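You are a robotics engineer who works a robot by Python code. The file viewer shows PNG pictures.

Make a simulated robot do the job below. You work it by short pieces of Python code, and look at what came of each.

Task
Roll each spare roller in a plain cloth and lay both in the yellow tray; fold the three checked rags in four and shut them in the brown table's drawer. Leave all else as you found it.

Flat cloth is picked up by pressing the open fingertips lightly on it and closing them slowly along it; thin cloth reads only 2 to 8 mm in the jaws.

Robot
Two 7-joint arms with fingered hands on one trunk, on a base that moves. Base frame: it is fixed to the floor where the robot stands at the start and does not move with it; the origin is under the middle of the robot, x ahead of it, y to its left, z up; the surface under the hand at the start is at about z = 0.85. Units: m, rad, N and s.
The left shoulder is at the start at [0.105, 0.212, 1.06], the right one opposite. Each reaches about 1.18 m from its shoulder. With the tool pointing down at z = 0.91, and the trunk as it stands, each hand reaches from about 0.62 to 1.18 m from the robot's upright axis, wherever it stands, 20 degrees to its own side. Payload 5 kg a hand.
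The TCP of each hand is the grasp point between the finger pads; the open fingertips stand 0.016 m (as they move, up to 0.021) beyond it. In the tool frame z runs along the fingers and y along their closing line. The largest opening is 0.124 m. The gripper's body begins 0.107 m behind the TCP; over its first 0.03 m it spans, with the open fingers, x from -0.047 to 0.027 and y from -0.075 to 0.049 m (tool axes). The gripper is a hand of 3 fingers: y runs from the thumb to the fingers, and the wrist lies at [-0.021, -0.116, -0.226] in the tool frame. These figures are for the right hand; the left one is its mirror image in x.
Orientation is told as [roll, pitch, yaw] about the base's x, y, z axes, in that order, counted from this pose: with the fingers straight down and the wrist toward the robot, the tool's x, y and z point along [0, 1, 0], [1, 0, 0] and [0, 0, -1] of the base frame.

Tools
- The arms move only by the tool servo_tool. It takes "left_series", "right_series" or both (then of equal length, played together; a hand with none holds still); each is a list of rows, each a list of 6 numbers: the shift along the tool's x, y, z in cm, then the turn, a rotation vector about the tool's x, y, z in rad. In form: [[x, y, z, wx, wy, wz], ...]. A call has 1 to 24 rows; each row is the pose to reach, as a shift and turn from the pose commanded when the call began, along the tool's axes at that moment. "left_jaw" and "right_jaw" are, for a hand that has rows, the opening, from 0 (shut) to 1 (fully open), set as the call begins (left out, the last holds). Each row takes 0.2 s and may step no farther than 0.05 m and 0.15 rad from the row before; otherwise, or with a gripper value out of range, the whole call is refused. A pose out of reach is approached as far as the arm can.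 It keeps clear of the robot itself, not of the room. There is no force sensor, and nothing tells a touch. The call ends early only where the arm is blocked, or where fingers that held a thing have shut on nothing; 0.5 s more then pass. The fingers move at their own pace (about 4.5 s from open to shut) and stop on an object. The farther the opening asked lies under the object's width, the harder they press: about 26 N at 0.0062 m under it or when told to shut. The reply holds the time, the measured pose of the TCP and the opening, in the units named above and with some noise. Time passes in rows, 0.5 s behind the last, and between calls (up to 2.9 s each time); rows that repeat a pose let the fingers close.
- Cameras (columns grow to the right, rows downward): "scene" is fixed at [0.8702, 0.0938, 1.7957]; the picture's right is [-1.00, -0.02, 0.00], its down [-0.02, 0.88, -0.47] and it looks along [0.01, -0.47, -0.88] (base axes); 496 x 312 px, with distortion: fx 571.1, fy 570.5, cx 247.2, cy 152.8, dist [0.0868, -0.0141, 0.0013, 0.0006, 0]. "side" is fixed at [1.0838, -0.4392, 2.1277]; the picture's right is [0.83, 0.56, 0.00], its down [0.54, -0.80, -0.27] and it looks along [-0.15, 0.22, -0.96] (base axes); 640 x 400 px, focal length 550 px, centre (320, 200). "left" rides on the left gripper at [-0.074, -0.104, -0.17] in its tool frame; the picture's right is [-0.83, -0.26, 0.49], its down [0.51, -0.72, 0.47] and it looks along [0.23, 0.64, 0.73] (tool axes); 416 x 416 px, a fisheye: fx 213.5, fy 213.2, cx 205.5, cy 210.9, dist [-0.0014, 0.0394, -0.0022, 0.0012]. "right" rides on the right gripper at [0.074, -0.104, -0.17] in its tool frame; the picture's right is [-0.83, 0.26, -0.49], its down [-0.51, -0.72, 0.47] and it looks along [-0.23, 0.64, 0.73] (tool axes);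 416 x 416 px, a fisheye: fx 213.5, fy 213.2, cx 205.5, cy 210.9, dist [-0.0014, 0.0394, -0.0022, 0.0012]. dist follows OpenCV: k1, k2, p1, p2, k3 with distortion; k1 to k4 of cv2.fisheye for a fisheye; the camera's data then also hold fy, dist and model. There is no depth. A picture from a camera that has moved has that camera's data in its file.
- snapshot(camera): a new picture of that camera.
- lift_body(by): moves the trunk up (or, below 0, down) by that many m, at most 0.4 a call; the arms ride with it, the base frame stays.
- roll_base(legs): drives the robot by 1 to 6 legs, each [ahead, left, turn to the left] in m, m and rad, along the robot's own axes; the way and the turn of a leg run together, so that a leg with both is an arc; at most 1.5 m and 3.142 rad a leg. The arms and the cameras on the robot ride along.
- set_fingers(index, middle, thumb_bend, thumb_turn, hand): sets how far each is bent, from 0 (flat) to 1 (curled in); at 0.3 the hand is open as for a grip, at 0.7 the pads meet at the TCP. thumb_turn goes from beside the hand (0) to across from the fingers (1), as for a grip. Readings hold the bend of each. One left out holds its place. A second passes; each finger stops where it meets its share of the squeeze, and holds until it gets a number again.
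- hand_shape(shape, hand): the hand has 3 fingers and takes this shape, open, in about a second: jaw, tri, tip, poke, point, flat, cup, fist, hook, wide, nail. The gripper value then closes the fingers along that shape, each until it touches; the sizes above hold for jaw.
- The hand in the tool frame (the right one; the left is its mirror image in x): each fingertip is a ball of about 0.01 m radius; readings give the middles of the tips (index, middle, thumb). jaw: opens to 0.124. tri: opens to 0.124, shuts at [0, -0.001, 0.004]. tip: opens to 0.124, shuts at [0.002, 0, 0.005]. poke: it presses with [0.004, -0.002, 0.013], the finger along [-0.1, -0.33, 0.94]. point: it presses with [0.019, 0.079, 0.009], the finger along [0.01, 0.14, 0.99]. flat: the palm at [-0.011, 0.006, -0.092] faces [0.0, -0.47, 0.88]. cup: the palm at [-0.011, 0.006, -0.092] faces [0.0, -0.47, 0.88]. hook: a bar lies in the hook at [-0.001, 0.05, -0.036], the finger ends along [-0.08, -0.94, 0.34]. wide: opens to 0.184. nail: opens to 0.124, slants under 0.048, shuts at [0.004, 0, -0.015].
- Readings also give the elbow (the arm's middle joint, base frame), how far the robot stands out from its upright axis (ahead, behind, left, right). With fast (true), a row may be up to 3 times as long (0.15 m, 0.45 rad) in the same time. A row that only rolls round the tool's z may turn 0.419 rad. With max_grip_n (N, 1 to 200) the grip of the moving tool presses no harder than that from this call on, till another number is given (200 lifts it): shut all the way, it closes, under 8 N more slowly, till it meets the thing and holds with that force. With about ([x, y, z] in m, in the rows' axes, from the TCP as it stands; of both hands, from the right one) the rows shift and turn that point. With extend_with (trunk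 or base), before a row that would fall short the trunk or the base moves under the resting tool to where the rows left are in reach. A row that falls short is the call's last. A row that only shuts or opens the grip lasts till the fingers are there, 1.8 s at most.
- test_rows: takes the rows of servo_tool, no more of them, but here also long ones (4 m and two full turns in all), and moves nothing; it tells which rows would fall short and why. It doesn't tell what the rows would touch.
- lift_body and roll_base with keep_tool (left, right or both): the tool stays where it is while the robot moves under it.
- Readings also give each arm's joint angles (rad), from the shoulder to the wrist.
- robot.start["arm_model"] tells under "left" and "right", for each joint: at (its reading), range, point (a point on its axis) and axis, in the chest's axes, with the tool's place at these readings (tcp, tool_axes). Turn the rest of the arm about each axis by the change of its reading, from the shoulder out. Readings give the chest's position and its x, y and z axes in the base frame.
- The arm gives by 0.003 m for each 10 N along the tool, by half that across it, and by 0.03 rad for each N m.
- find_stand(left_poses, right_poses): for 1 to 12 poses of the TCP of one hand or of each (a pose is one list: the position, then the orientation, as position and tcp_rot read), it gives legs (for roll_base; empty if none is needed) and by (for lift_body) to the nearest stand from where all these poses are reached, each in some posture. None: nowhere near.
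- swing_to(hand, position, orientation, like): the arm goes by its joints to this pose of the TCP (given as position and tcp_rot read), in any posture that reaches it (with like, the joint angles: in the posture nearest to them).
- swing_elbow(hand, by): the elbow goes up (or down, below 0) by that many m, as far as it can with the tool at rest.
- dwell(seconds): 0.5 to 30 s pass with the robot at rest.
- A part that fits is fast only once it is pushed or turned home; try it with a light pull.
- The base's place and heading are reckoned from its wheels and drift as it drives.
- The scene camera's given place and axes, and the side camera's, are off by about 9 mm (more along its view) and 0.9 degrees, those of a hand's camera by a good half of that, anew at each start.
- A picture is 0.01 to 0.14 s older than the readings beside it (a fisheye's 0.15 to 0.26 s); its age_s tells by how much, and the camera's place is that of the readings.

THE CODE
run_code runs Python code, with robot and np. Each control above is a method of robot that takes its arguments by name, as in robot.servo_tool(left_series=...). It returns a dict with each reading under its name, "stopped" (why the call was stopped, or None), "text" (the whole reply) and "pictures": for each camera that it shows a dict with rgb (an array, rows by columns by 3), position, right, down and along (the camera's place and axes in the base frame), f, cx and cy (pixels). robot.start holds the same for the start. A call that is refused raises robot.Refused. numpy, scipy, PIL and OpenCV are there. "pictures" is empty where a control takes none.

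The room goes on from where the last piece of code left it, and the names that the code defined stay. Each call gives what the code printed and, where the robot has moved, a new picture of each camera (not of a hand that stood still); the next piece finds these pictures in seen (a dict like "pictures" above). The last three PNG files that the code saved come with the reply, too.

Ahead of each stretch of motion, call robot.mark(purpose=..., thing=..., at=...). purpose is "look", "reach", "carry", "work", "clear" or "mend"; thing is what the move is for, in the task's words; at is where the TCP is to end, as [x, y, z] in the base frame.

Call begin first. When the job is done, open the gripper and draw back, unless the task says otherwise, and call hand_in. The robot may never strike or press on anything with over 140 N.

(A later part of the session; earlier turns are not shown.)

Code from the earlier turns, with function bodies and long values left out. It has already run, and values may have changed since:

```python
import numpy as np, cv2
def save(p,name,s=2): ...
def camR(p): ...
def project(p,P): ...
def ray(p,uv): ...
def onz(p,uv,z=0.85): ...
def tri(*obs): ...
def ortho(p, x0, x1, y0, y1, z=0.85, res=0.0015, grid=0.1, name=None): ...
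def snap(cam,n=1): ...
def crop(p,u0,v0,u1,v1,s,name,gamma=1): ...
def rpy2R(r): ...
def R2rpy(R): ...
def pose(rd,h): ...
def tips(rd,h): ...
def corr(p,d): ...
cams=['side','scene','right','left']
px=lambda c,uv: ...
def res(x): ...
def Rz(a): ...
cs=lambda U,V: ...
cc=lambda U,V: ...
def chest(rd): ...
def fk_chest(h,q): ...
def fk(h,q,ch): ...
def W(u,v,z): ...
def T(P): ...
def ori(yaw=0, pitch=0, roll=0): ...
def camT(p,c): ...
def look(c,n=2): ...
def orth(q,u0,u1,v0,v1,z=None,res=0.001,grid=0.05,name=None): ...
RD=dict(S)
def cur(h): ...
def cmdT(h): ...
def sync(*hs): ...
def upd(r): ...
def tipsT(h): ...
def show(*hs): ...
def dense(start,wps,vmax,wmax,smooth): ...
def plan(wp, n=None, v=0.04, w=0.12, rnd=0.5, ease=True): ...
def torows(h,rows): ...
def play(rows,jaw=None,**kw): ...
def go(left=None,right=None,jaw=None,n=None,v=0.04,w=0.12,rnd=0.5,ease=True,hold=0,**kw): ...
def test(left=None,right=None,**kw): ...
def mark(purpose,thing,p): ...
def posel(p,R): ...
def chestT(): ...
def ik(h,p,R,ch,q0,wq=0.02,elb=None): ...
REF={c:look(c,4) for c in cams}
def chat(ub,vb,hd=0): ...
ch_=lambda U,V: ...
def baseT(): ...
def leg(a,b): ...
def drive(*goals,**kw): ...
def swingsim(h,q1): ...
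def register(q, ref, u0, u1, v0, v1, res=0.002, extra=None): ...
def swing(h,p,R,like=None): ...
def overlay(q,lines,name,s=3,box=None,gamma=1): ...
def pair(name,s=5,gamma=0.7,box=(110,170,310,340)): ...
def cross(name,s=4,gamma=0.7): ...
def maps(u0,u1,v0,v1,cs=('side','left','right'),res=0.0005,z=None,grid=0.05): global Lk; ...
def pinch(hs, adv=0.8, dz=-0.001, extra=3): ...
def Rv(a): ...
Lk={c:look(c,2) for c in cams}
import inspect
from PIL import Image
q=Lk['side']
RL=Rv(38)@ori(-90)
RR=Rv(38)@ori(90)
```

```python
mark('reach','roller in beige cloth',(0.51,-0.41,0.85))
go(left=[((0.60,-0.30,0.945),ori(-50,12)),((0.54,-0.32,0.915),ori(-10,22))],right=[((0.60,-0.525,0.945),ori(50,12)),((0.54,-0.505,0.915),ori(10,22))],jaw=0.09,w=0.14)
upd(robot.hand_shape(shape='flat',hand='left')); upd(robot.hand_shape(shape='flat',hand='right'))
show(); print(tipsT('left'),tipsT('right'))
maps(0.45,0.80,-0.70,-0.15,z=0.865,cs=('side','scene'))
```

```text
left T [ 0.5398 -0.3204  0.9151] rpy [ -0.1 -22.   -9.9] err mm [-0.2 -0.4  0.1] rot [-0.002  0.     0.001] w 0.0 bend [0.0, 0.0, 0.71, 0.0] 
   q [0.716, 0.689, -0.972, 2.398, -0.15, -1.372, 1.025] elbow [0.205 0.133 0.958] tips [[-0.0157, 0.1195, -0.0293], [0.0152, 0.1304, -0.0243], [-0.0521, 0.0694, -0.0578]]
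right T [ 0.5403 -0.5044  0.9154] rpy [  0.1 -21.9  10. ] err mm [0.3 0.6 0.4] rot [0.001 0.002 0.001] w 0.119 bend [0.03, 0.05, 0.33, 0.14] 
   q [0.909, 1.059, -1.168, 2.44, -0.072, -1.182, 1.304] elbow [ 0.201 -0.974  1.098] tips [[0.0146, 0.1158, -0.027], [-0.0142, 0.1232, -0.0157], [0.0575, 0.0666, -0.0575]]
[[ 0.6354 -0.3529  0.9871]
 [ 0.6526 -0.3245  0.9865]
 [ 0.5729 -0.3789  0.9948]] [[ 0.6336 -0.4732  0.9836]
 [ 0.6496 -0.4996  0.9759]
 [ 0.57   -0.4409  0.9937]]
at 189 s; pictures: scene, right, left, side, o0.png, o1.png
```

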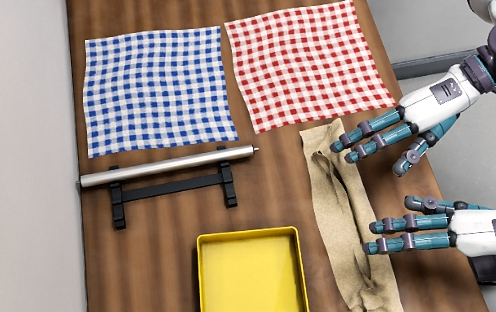

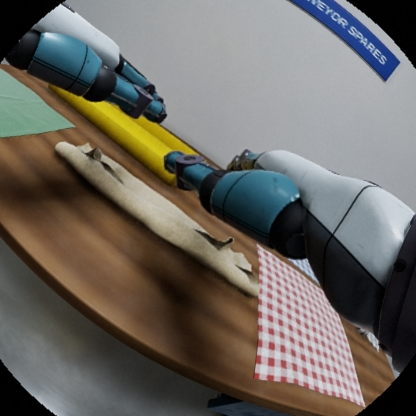

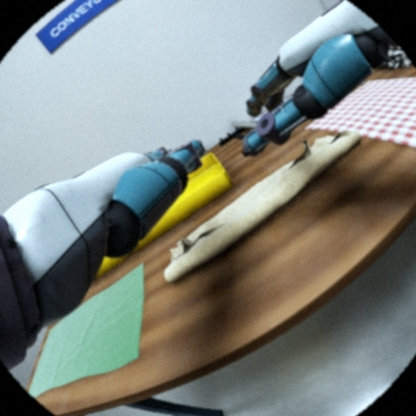

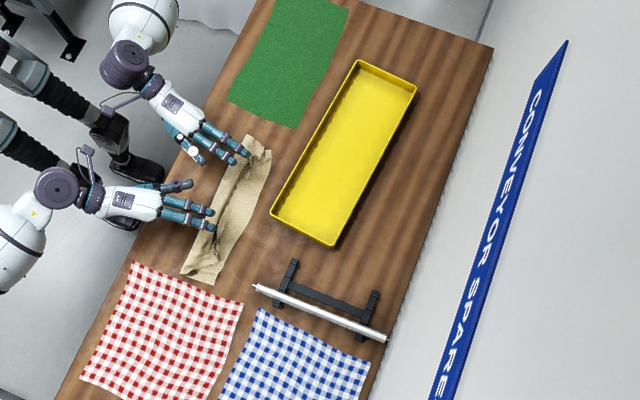

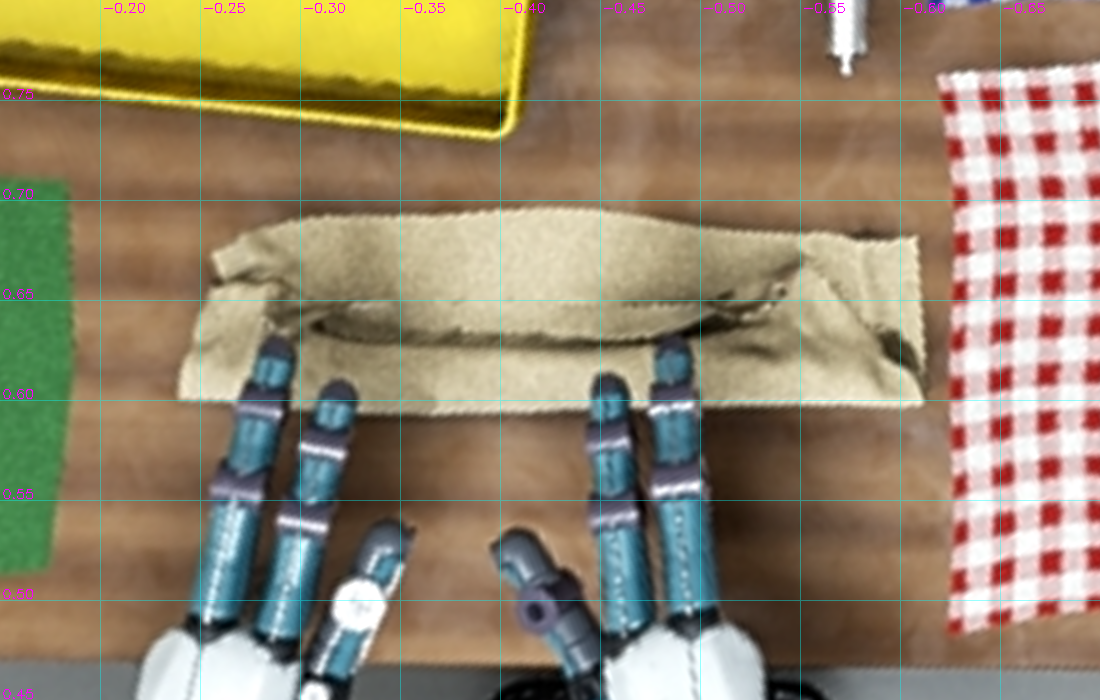

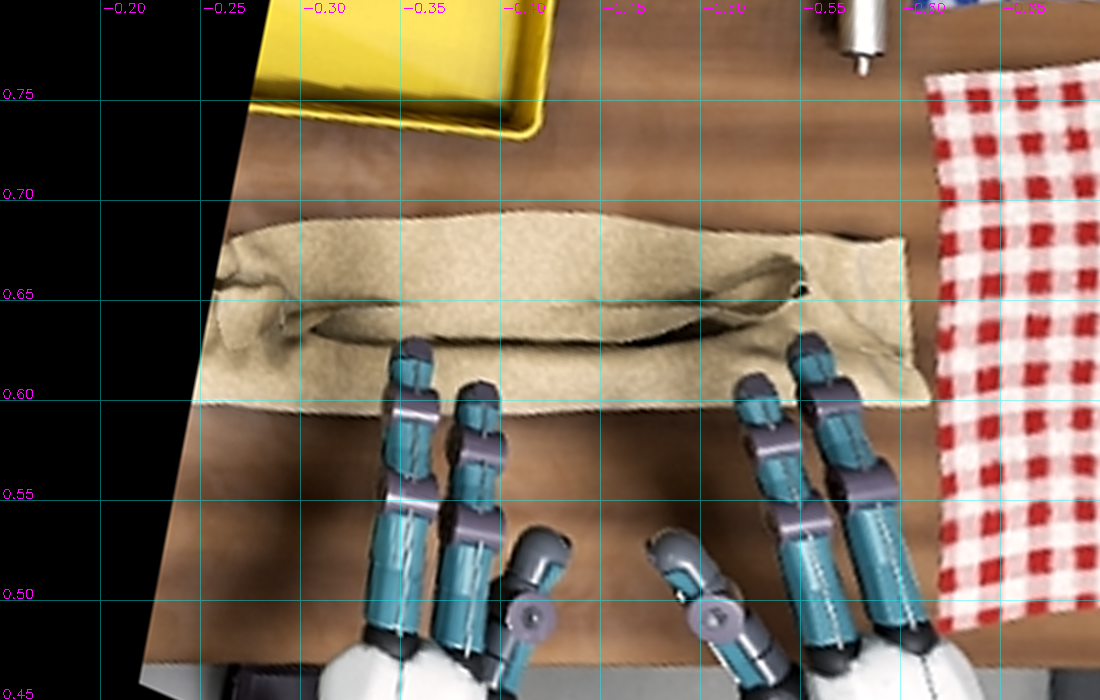

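```python
TIPF=np.array([0.0152,0.1304,-0.0243])   # middle fingertip of the flat left hand, tool frame
def ft(h,p,yaw=None,pitch=27):
    # TCP pose that puts the flat hand's middle fingertip centre at p
    R=ori((-10 if h=='left' else 10) if yaw is None else yaw,pitch); t=TIPF*np.array([1 if h=='left' else -1,1,1])
    return (np.array(p)-R@t,R)
print(ft('left',(0.638,-0.325,0.884)))
mark('reach','roller in beige cloth',ft('right',(0.638,-0.495,0.884))[0])
go(left=[ft('left',(0.64,-0.325,0.90)),ft('left',(0.641,-0.325,0.8835))],right=[ft('right',(0.637,-0.495,0.90)),ft('right',(0.635,-0.495,0.882))],v=0.025)
show(); print(tipsT('left'),tipsT('right'))
Lk={c:look(c,2) for c in cams}
save(Lk['left'],'a.png',2); save(Lk['right'],'b.png',2)
```

```text
(array([ 0.5318, -0.3217,  0.8031]), array([[ 0.1736,  0.8775,  0.4471],
       [ 0.9848, -0.1547, -0.0788],
       [ 0.    ,  0.454 , -0.891 ]]))
left T [ 0.5344 -0.3225  0.8023] rpy [  0.  -27.   -9.9] err mm [-0.4 -0.8 -0.3] rot [0.    0.    0.002] w 0.0 bend [0.0, 0.0, 0.7, 0.0] 
   q [0.555, 0.696, -1.045, 2.211, -0.476, -1.108, 1.197] elbow [0.144 0.133 0.938] tips [[-0.0157, 0.1195, -0.0293], [0.0152, 0.1304, -0.0243], [-0.0511, 0.0698, -0.0572]]
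right T [ 0.5296 -0.4973  0.8006] rpy [ -0.  -27.2   9.9] err mm [ 0.8  1.  -0.5] rot [ 0.001 -0.004 -0.002] w 0.119 bend [0.0, 0.0, 0.7, 0.0] 
   q [0.71, 0.986, -1.232, 2.251, -0.489, -1.038, 1.485] elbow [ 0.165 -0.953  1.045] tips [[0.0166, 0.1185, -0.0311], [-0.0148, 0.1311, -0.024], [0.0512, 0.0693, -0.0576]]
[[ 0.6236 -0.354   0.8826]
 [ 0.6407 -0.3256  0.8831]
 [ 0.5614 -0.3791  0.8849]] [[ 0.6166 -0.4653  0.8825]
 [ 0.6362 -0.4937  0.8819]
 [ 0.5556 -0.4408  0.8835]]
at 191 s; pictures: scene, right, left, side, a.png, b.png
```

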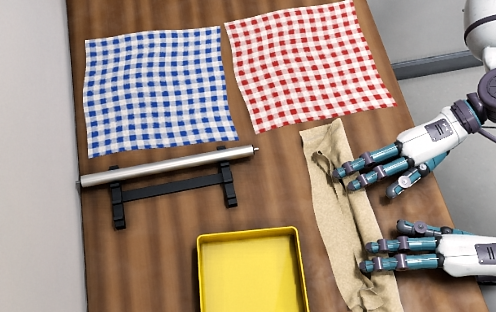

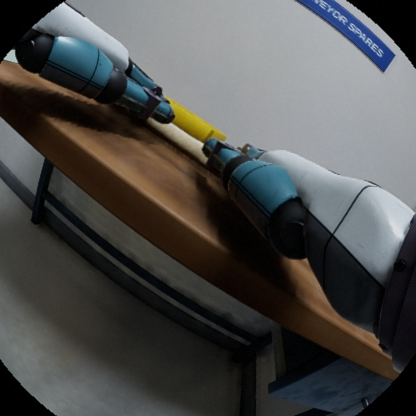

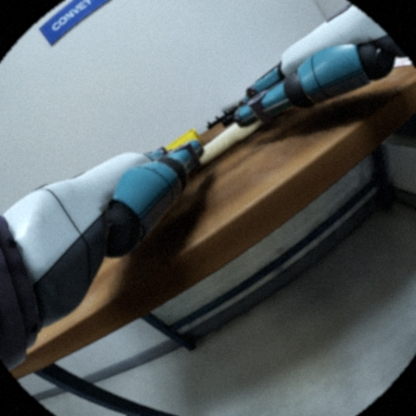

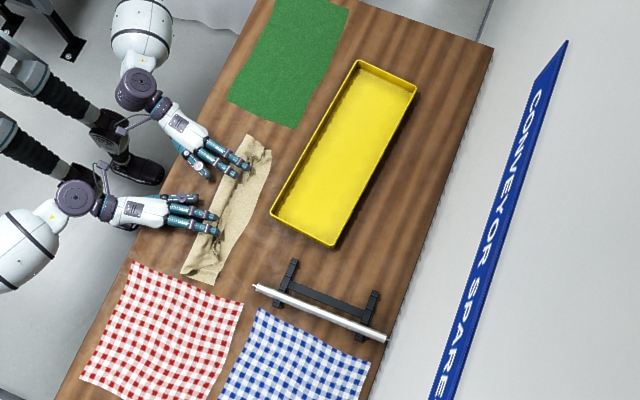

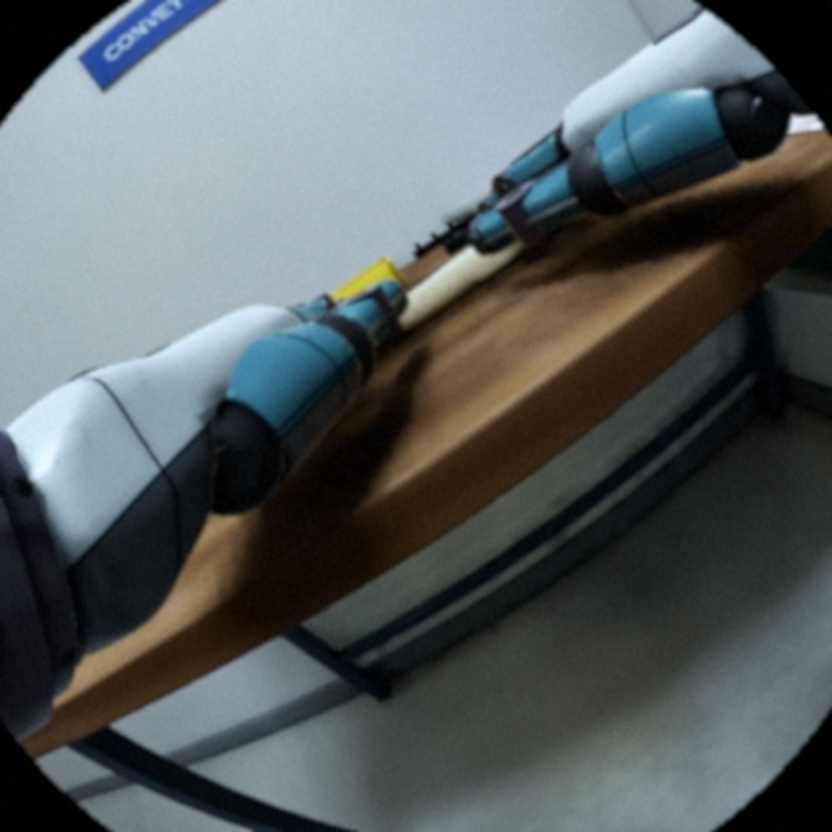

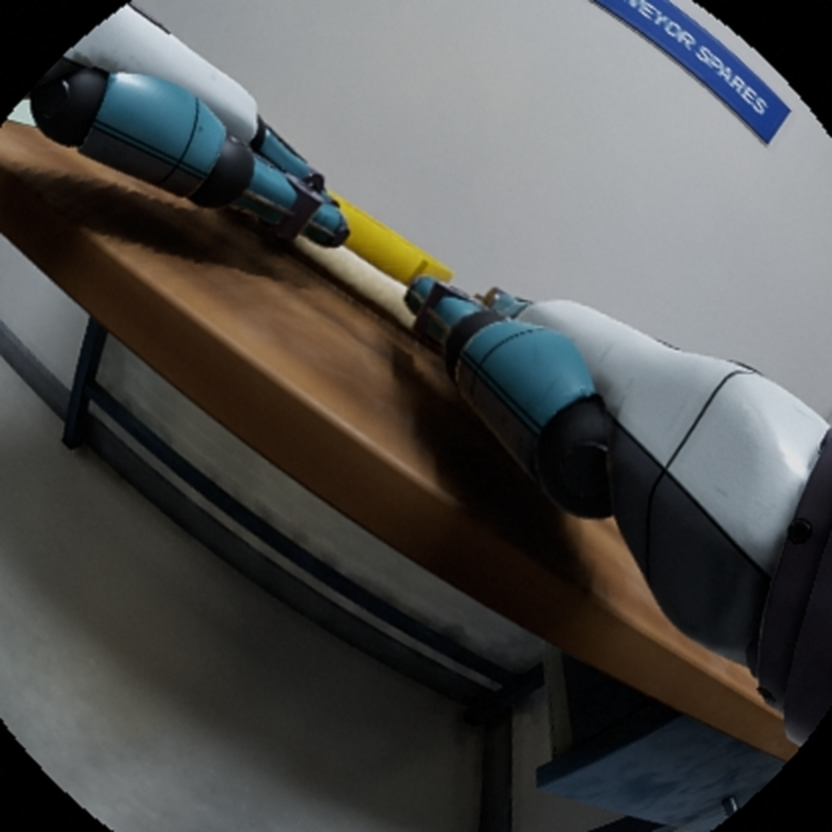

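```python
mark('work','roller in beige cloth',ft('right',(0.60,-0.495,0.878))[0])
go(left=[ft('left',(0.641,-0.325,0.879))],right=[ft('right',(0.635,-0.495,0.878))],n=1)
show()
go(left=[ft('left',(0.609,-0.325,0.879))],right=[ft('right',(0.603,-0.495,0.878))],n=4)
show(); print(tipsT('left'),tipsT('right'))
maps(0.45,0.80,-0.70,-0.15,z=0.865,cs=('side','scene'))
```

```text
left T [ 0.535  -0.3226  0.799 ] rpy [ -0.1 -27.2  -9.9] err mm [ 0.2 -0.9  0.9] rot [-0.002 -0.003  0.001] w 0.0 bend [0.0, 0.0, 0.7, 0.0] 
   q [0.55, 0.695, -1.044, 2.203, -0.485, -1.098, 1.203] elbow [0.143 0.132 0.937] tips [[-0.016, 0.1196, -0.0318], [0.0152, 0.1304, -0.0243], [-0.0511, 0.0698, -0.0572]]
right T [ 0.5295 -0.4974  0.7974] rpy [  0.  -27.4   9.9] err mm [0.7 0.9 0.3] rot [ 0.001 -0.007 -0.002] w 0.0 bend [0.0, 0.0, 0.7, 0.0] 
   q [0.705, 0.984, -1.232, 2.244, -0.499, -1.033, 1.491] elbow [ 0.163 -0.952  1.043] tips [[0.0156, 0.1198, -0.0315], [-0.0148, 0.1311, -0.024], [0.0512, 0.0693, -0.0576]]
left T [ 0.5018 -0.3235  0.8012] rpy [ -0.3 -27.9  -9.8] err mm [-1.  -1.8  3.1] rot [-0.007 -0.015  0.002] w 0.0 bend [0.0, 0.0, 0.7, 0.0] 
   q [0.499, 0.71, -1.061, 2.251, -0.555, -1.119, 1.225] elbow [0.122 0.139 0.937] tips [[-0.0154, 0.1201, -0.031], [0.0152, 0.1304, -0.0243], [-0.0511, 0.0698, -0.0572]]
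right T [ 0.4962 -0.4968  0.7989] rpy [  0.1 -27.8  10. ] err mm [-0.6  1.5  1.8] rot [ 0.004 -0.013  0.001] w 0.119 bend [0.0, 0.0, 0.7, 0.0] 
   q [0.663, 1.007, -1.258, 2.293, -0.571, -1.068, 1.522] elbow [ 0.148 -0.959  1.046] tips [[0.0161, 0.1182, -0.0304], [-0.0148, 0.1311, -0.024], [0.0512, 0.0693, -0.0576]]
[[ 0.5895 -0.3541  0.8849]
 [ 0.6068 -0.326   0.8836]
 [ 0.5275 -0.3795  0.8846]] [[ 0.5824 -0.4653  0.8809]
 [ 0.602  -0.4932  0.8812]
 [ 0.5212 -0.4405  0.8823]]
at 193 s; pictures: scene, right, left, side, o0.png, o1.png
```

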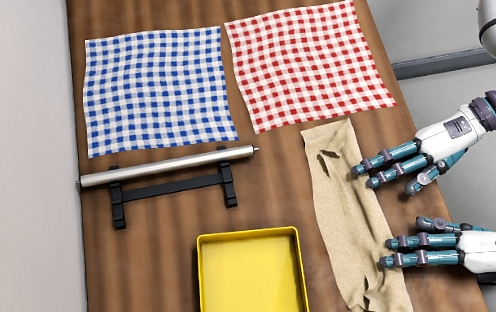

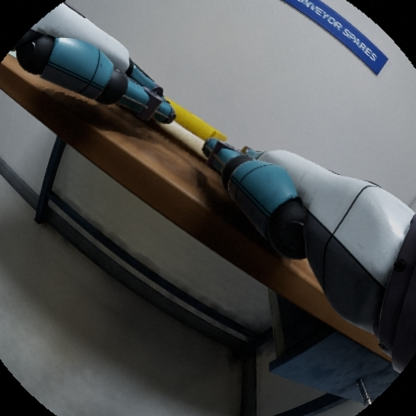

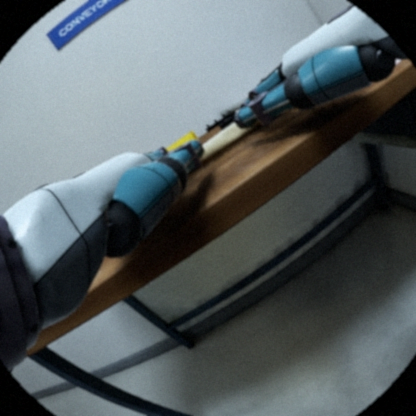

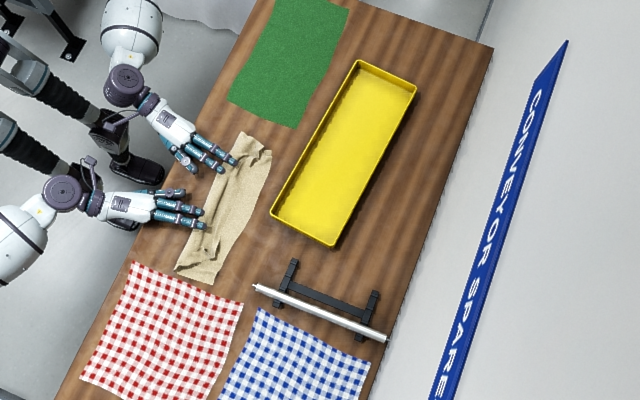

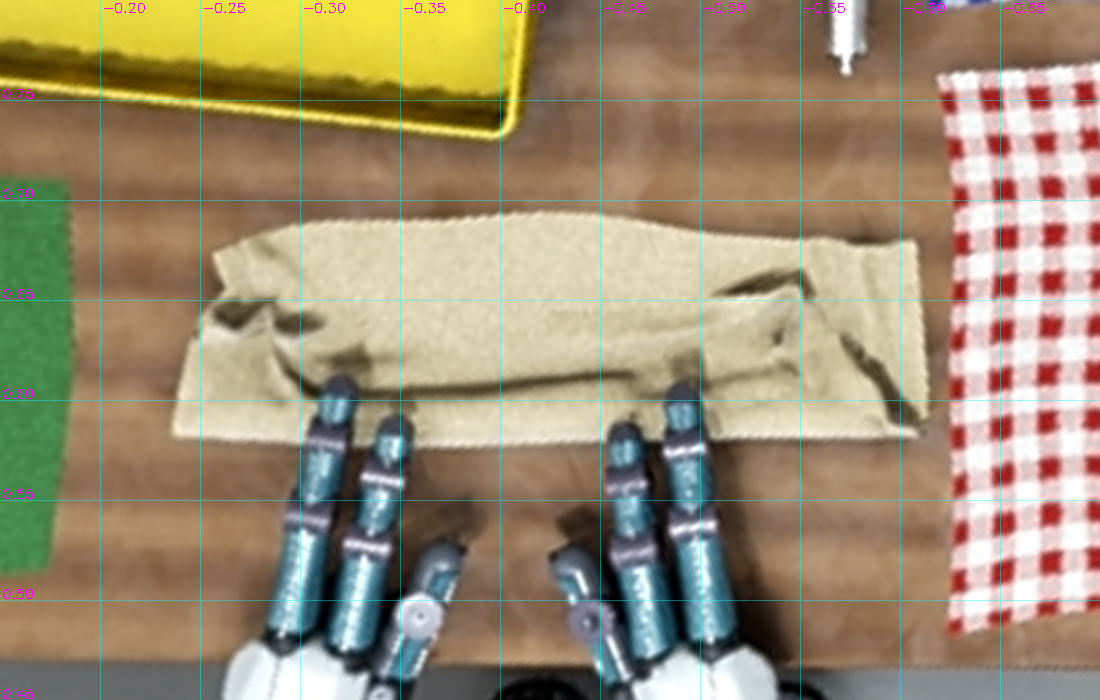

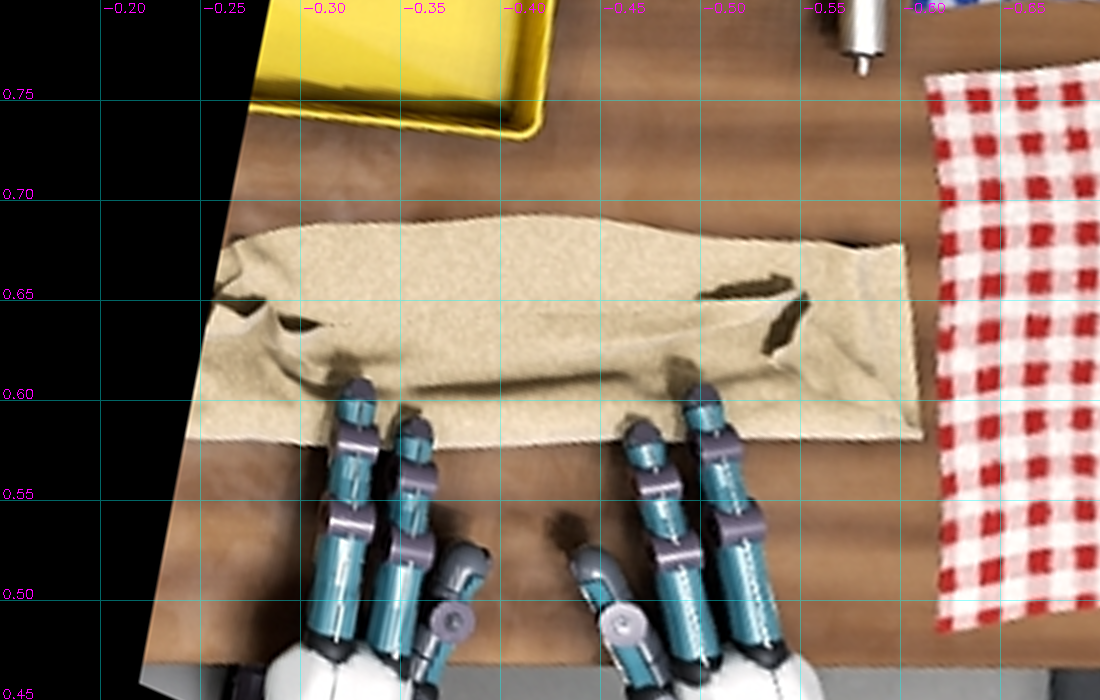

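```python
mark('work','roller in beige cloth',ft('right',(0.71,-0.495,0.878))[0])
go(left=[ft('left',(0.716,-0.325,0.879))],right=[ft('right',(0.710,-0.495,0.878))],v=0.016)
show(); print(tipsT('left'),tipsT('right'))
maps(0.45,0.80,-0.70,-0.15,z=0.865,cs=('side','scene'))
```

```text
left T [ 0.6101 -0.3225  0.7991] rpy [ -0.1 -27.1 -10. ] err mm [ 0.3 -0.8  1. ] rot [-0.002 -0.001 -0.001] w 0.0 bend [0.0, 0.0, 0.7, 0.0] 
   q [0.66, 0.653, -1.012, 2.079, -0.368, -1.033, 1.164] elbow [0.188 0.117 0.939] tips [[-0.0164, 0.1192, -0.03], [0.0152, 0.1304, -0.0243], [-0.05, 0.0695, -0.0577]]
right T [ 0.6043 -0.4974  0.7973] rpy [ -0.  -27.2  10. ] err mm [0.5 0.9 0.2] rot [ 0.001 -0.004 -0.   ] w 0.0 bend [0.0, 0.0, 0.7, 0.0] 
   q [0.819, 0.93, -1.216, 2.119, -0.375, -0.958, 1.445] elbow [ 0.202 -0.936  1.04 ] tips [[0.0165, 0.1189, -0.0304], [-0.0148, 0.1311, -0.024], [0.0512, 0.0693, -0.0576]]
[[ 0.6983 -0.3546  0.8801]
 [ 0.7161 -0.3257  0.8801]
 [ 0.6364 -0.3778  0.8822]] [[ 0.6919 -0.4652  0.8787]
 [ 0.7109 -0.4936  0.8786]
 [ 0.6302 -0.4408  0.8802]]
at 196 s; pictures: scene, right, left, side, o0.png, o1.png
```

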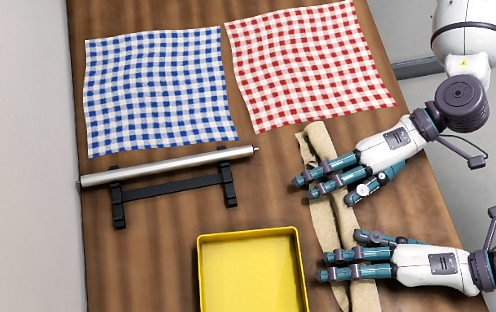

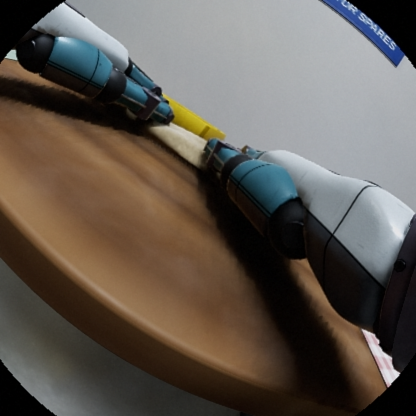

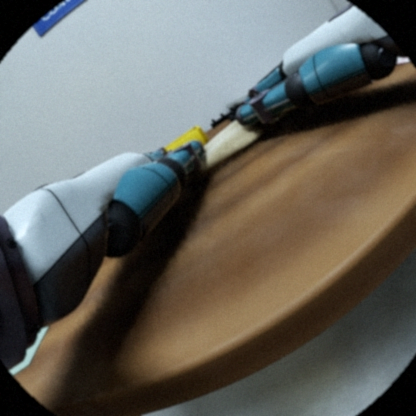

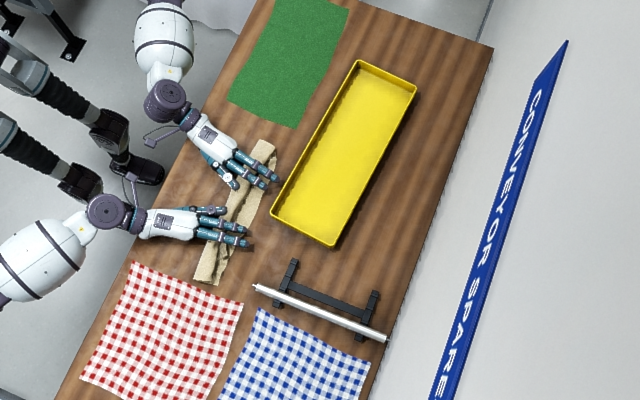

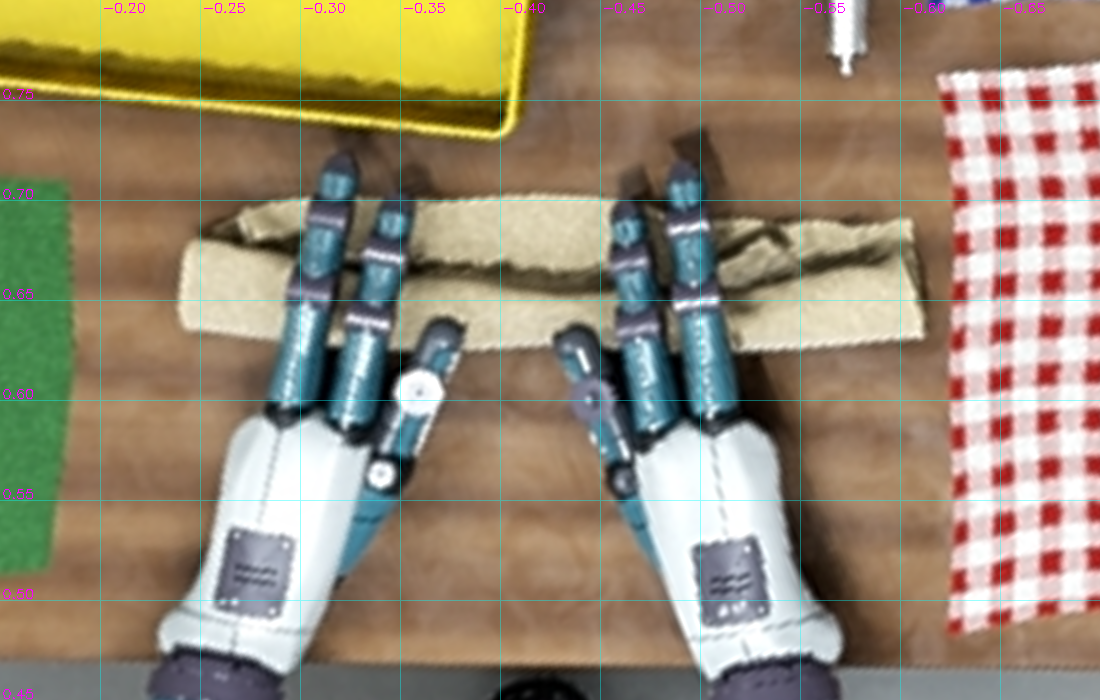

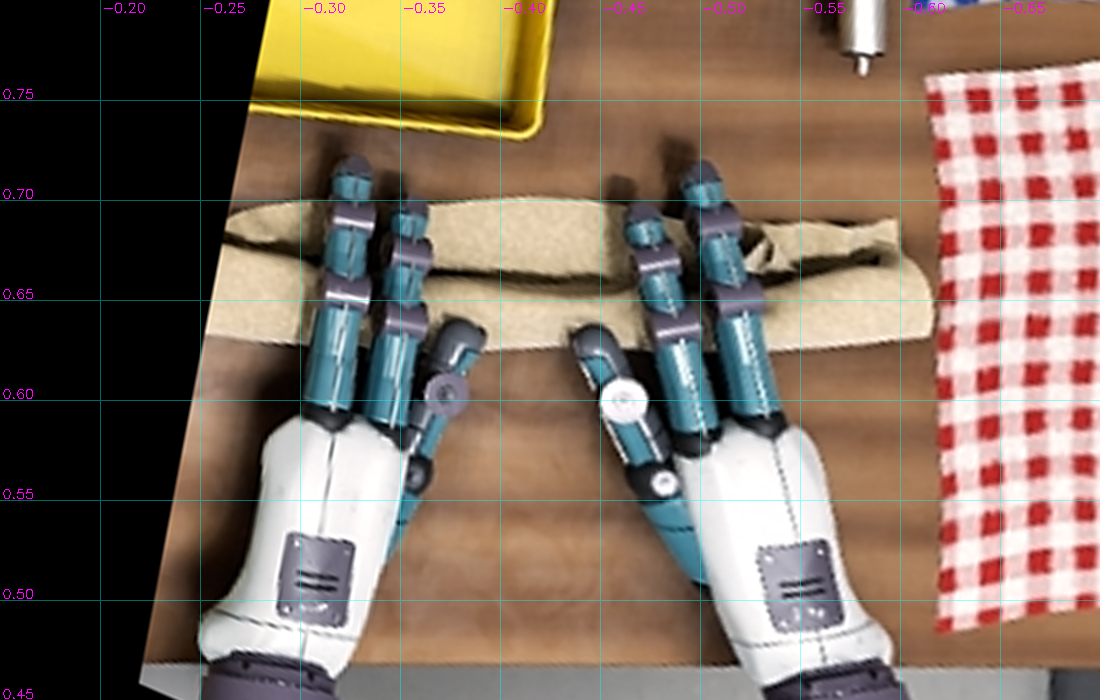

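```python
mark('work','roller in beige cloth',ft('right',(0.798,-0.487,0.876))[0])
go(right=[ft('right',(0.705,-0.495,0.898)),ft('right',(0.655,-0.487,0.898)),ft('right',(0.652,-0.487,0.879))],v=0.03,rnd=0.25)
go(left=[ft('left',(0.716,-0.325,0.905)),ft('left',(0.68,-0.30,0.96))],right=[ft('right',(0.66,-0.487,0.879)),ft('right',(0.798,-0.487,0.8755))],v=0.018,rnd=0.2)
show(); print(tipsT('left'),tipsT('right'))
maps(0.45,0.85,-0.70,-0.15,z=0.865,cs=('side','scene','left'))
```

```text
left T [ 0.5733 -0.2972  0.8794] rpy [ -0.1 -27.1  -9.9] err mm [-0.5 -0.5  0.3] rot [-0.002 -0.001  0.001] w 0.0 bend [0.0, 0.0, 0.32, 0.0] 
   q [0.679, 0.752, -0.984, 2.293, -0.269, -1.169, 1.121] elbow [0.186 0.156 0.971] tips [[-0.0164, 0.1192, -0.03], [0.0152, 0.1304, -0.0243], [-0.052, 0.0688, -0.0574]]
right T [ 0.692  -0.4888  0.7978] rpy [  0.4 -27.8  10. ] err mm [0.2 1.5 3.2] rot [ 0.009 -0.012  0.003] w 0.119 bend [0.01, 0.0, 0.32, 0.02] 
   q [0.923, 0.84, -1.196, 1.941, -0.271, -0.862, 1.389] elbow [ 0.248 -0.907  1.032] tips [[0.0169, 0.1174, -0.0301], [-0.015, 0.1317, -0.0237], [0.0519, 0.0697, -0.0583]]
[[ 0.6616 -0.3291  0.9604]
 [ 0.6794 -0.3002  0.9604]
 [ 0.5989 -0.3543  0.9619]] [[ 0.7776 -0.4568  0.8793]
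 [ 0.7986 -0.4854  0.8801]
 [ 0.7169 -0.4321  0.8822]]
at 201 s; pictures: scene, right, left, side, o0.png, o1.png, o2.png
```

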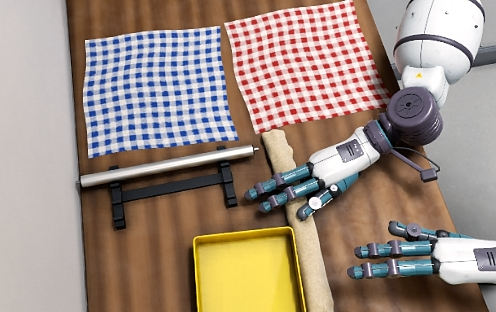

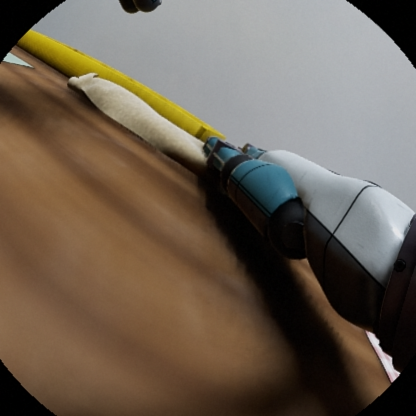

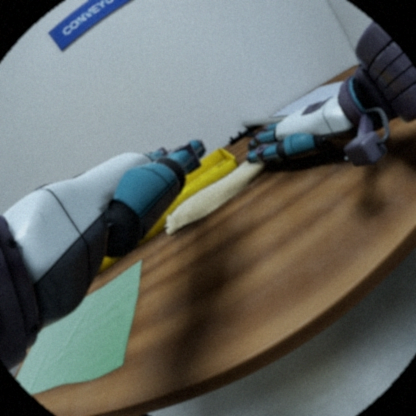

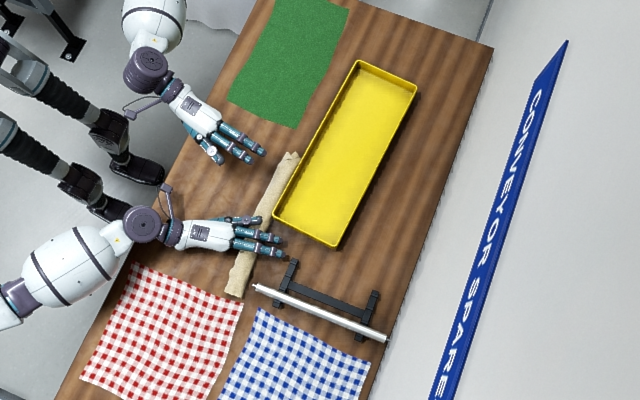

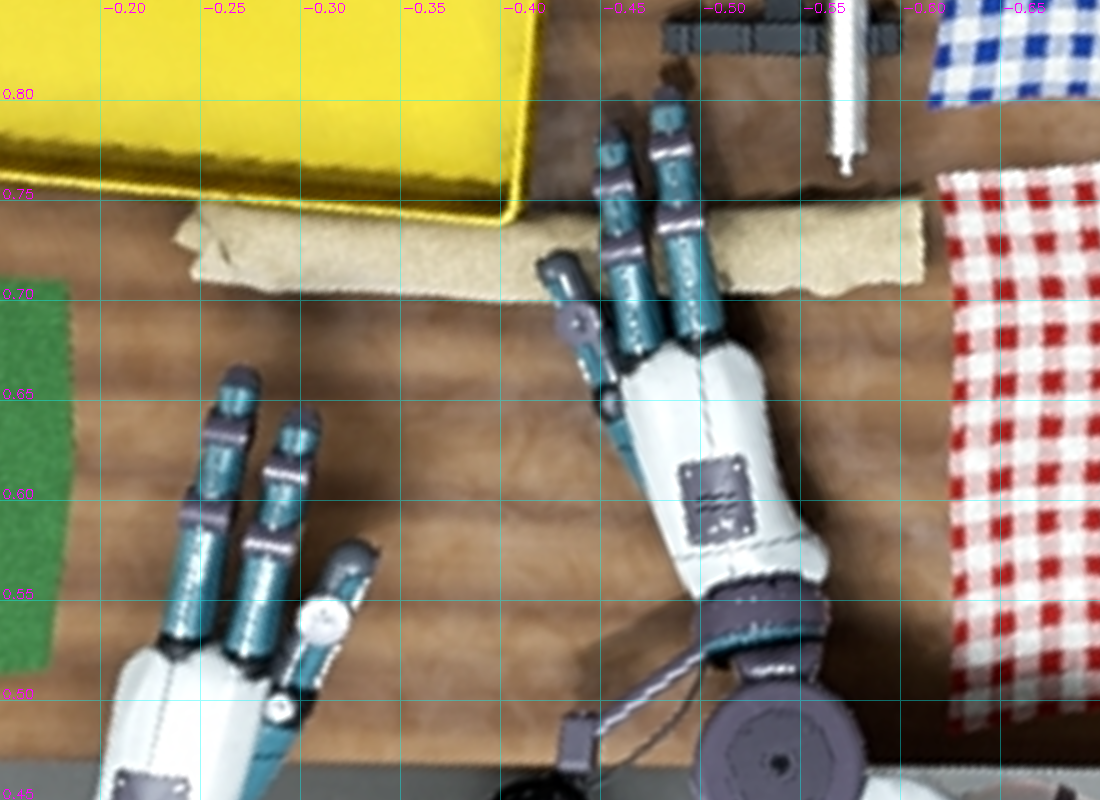

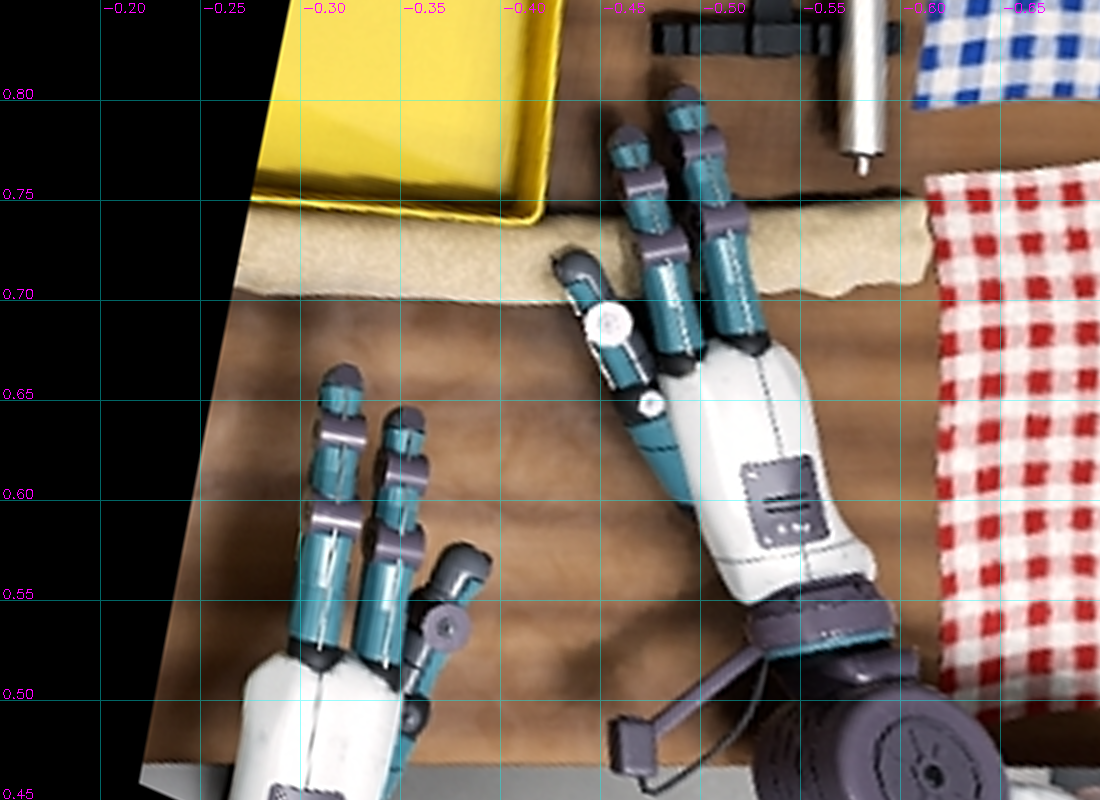

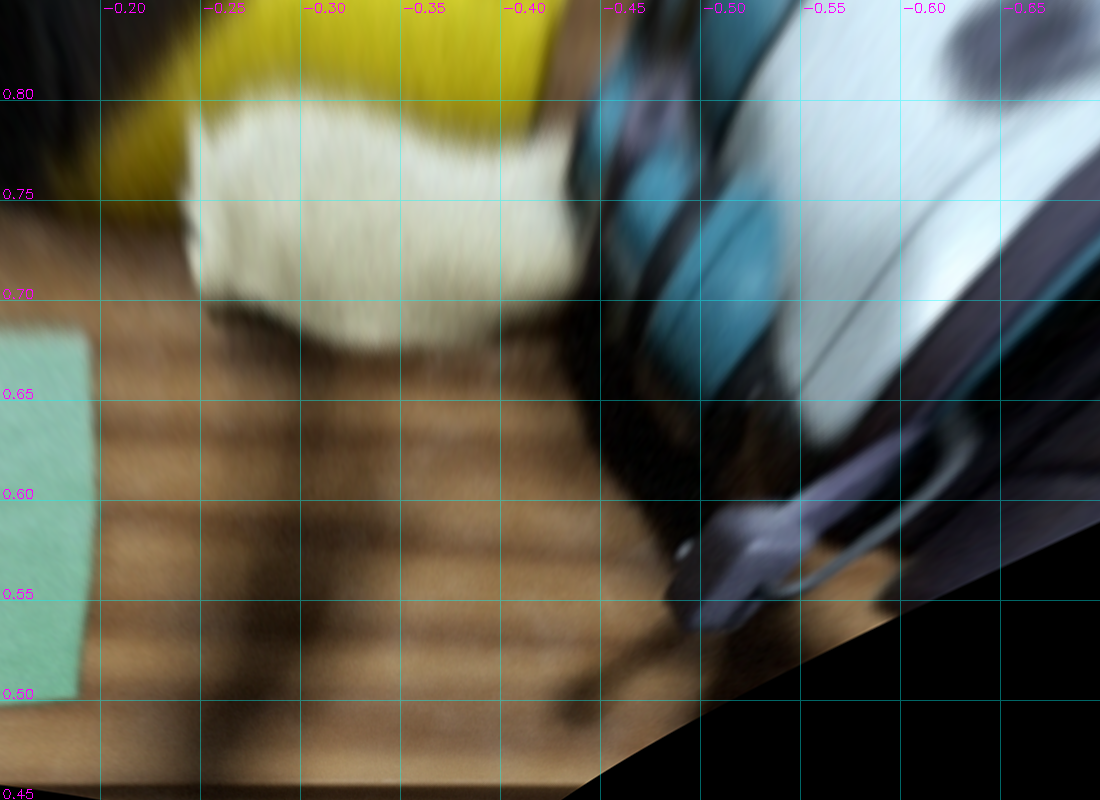

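```python
Lk={c:look(c,4) for c in cams}
crop(Lk['right'],40,40,250,200,5,'a.png',0.8); crop(Lk['left'],140,110,320,250,5,'b.png',0.8); crop(Lk['scene'],240,110,360,312,5,'c.png')
```

```text
at 201 s; pictures: a.png, b.png, c.png
```

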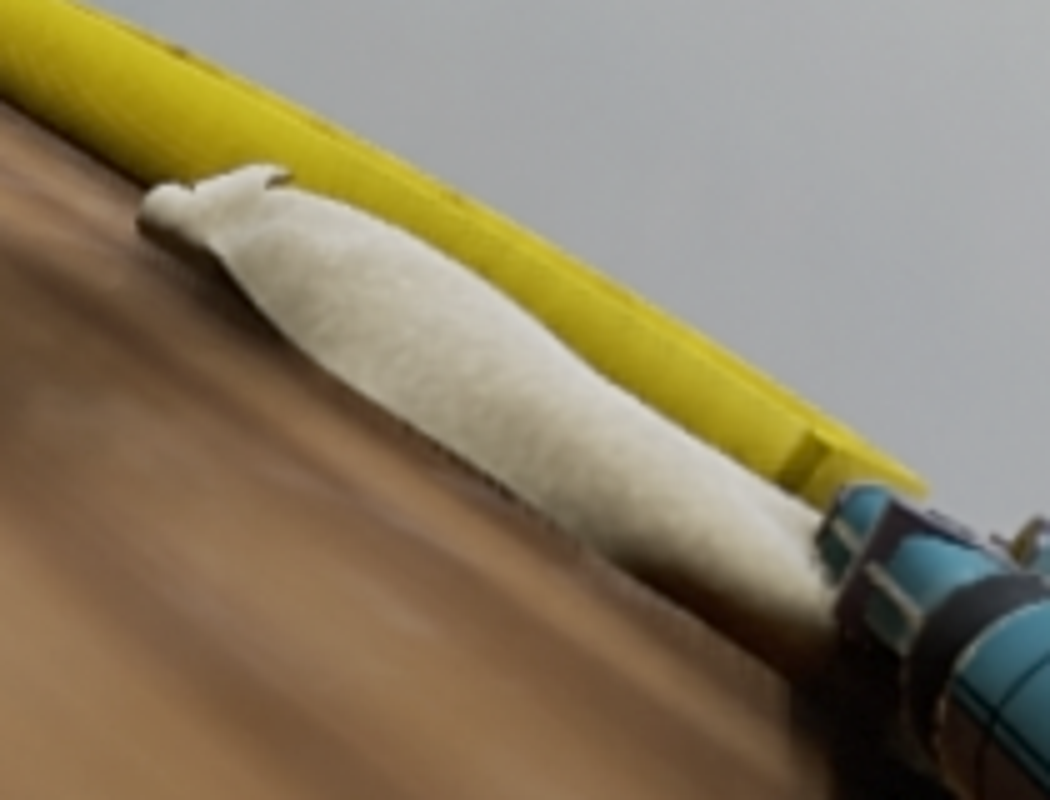

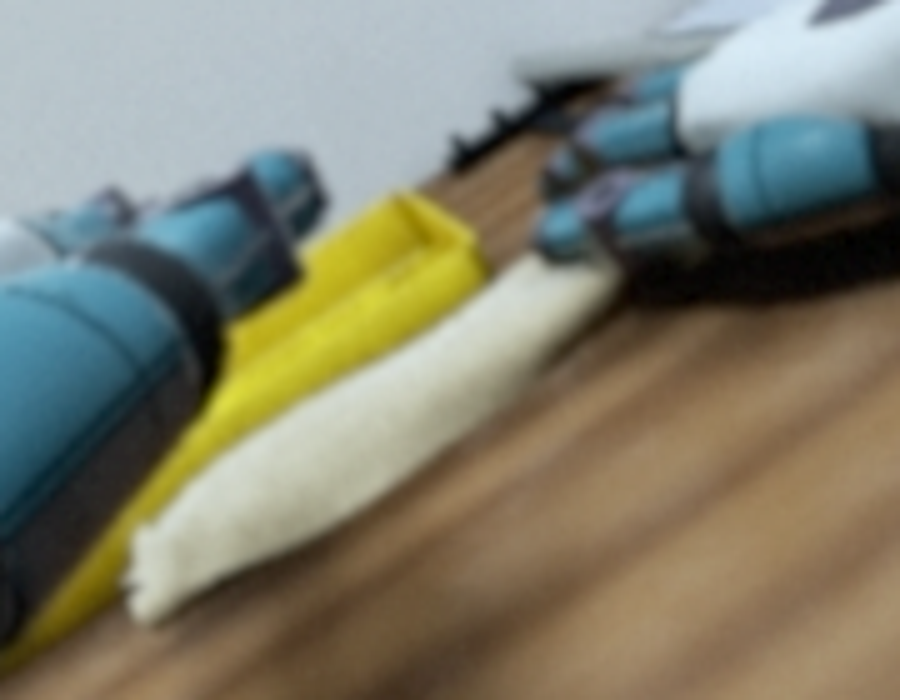

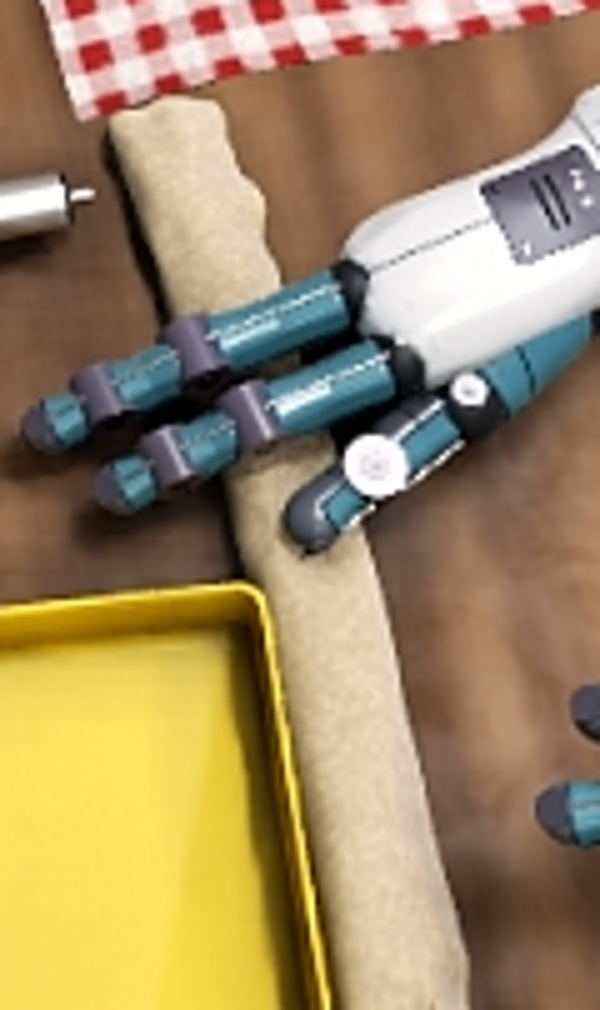

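```python
mark('work','roller in beige cloth',ft('right',(0.768,-0.487,0.877))[0])
go(right=[ft('right',(0.768,-0.487,0.8765))],n=4)
mark('reach','rolled-up roller',(0.705,-0.437,0.925))
go(right=[ft('right',(0.768,-0.487,0.915)),((0.70,-0.44,0.925),ori(0,1.5))],left=[((0.575,-0.27,0.90),ori(-10,22)),((0.595,-0.11,0.94),ori(-10,1.5))],rnd=0.4)
upd(robot.hand_shape(shape='jaw',hand='right'))
show(); print(tipsT('right'))
maps(0.55,0.95,-0.70,-0.15,z=0.865,cs=('side','scene','right'))
```

```text
left T [ 0.5949 -0.1108  0.9399] rpy [-0.2 -1.6 -9.9] err mm [-0.1 -0.8 -0.1] rot [-0.003 -0.001  0.002] w 0.0 bend [0.0, 0.0, 0.32, 0.0] 
   q [0.918, 1.117, -0.799, 2.244, 0.686, -1.196, 0.84] elbow [0.192 0.269 1.13 ] tips [[-0.0164, 0.1192, -0.03], [0.0152, 0.1304, -0.0243], [-0.052, 0.0688, -0.0574]]
right T [ 0.6999 -0.4391  0.925 ] rpy [-0.2 -1.5  0.3] err mm [-0.1  0.9  0. ] rot [-0.003  0.     0.005] w 0.1174 bend [0.3, 0.27, 0.33, 0.9] 
   q [1.264, 0.675, -1.14, 1.974, 0.499, -1.456, 1.124] elbow [ 0.37  -0.846  1.086] tips [[0.0078, 0.0729, 0.0021], [-0.0155, 0.0772, 0.0051], [0.0138, -0.0637, 0.0047]]
[[ 0.7727 -0.4309  0.9248]
 [ 0.7772 -0.4542  0.922 ]
 [ 0.6362 -0.4257  0.9186]]
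at 205 s; pictures: scene, right, left, side, o0.png, o1.png, o2.png
```

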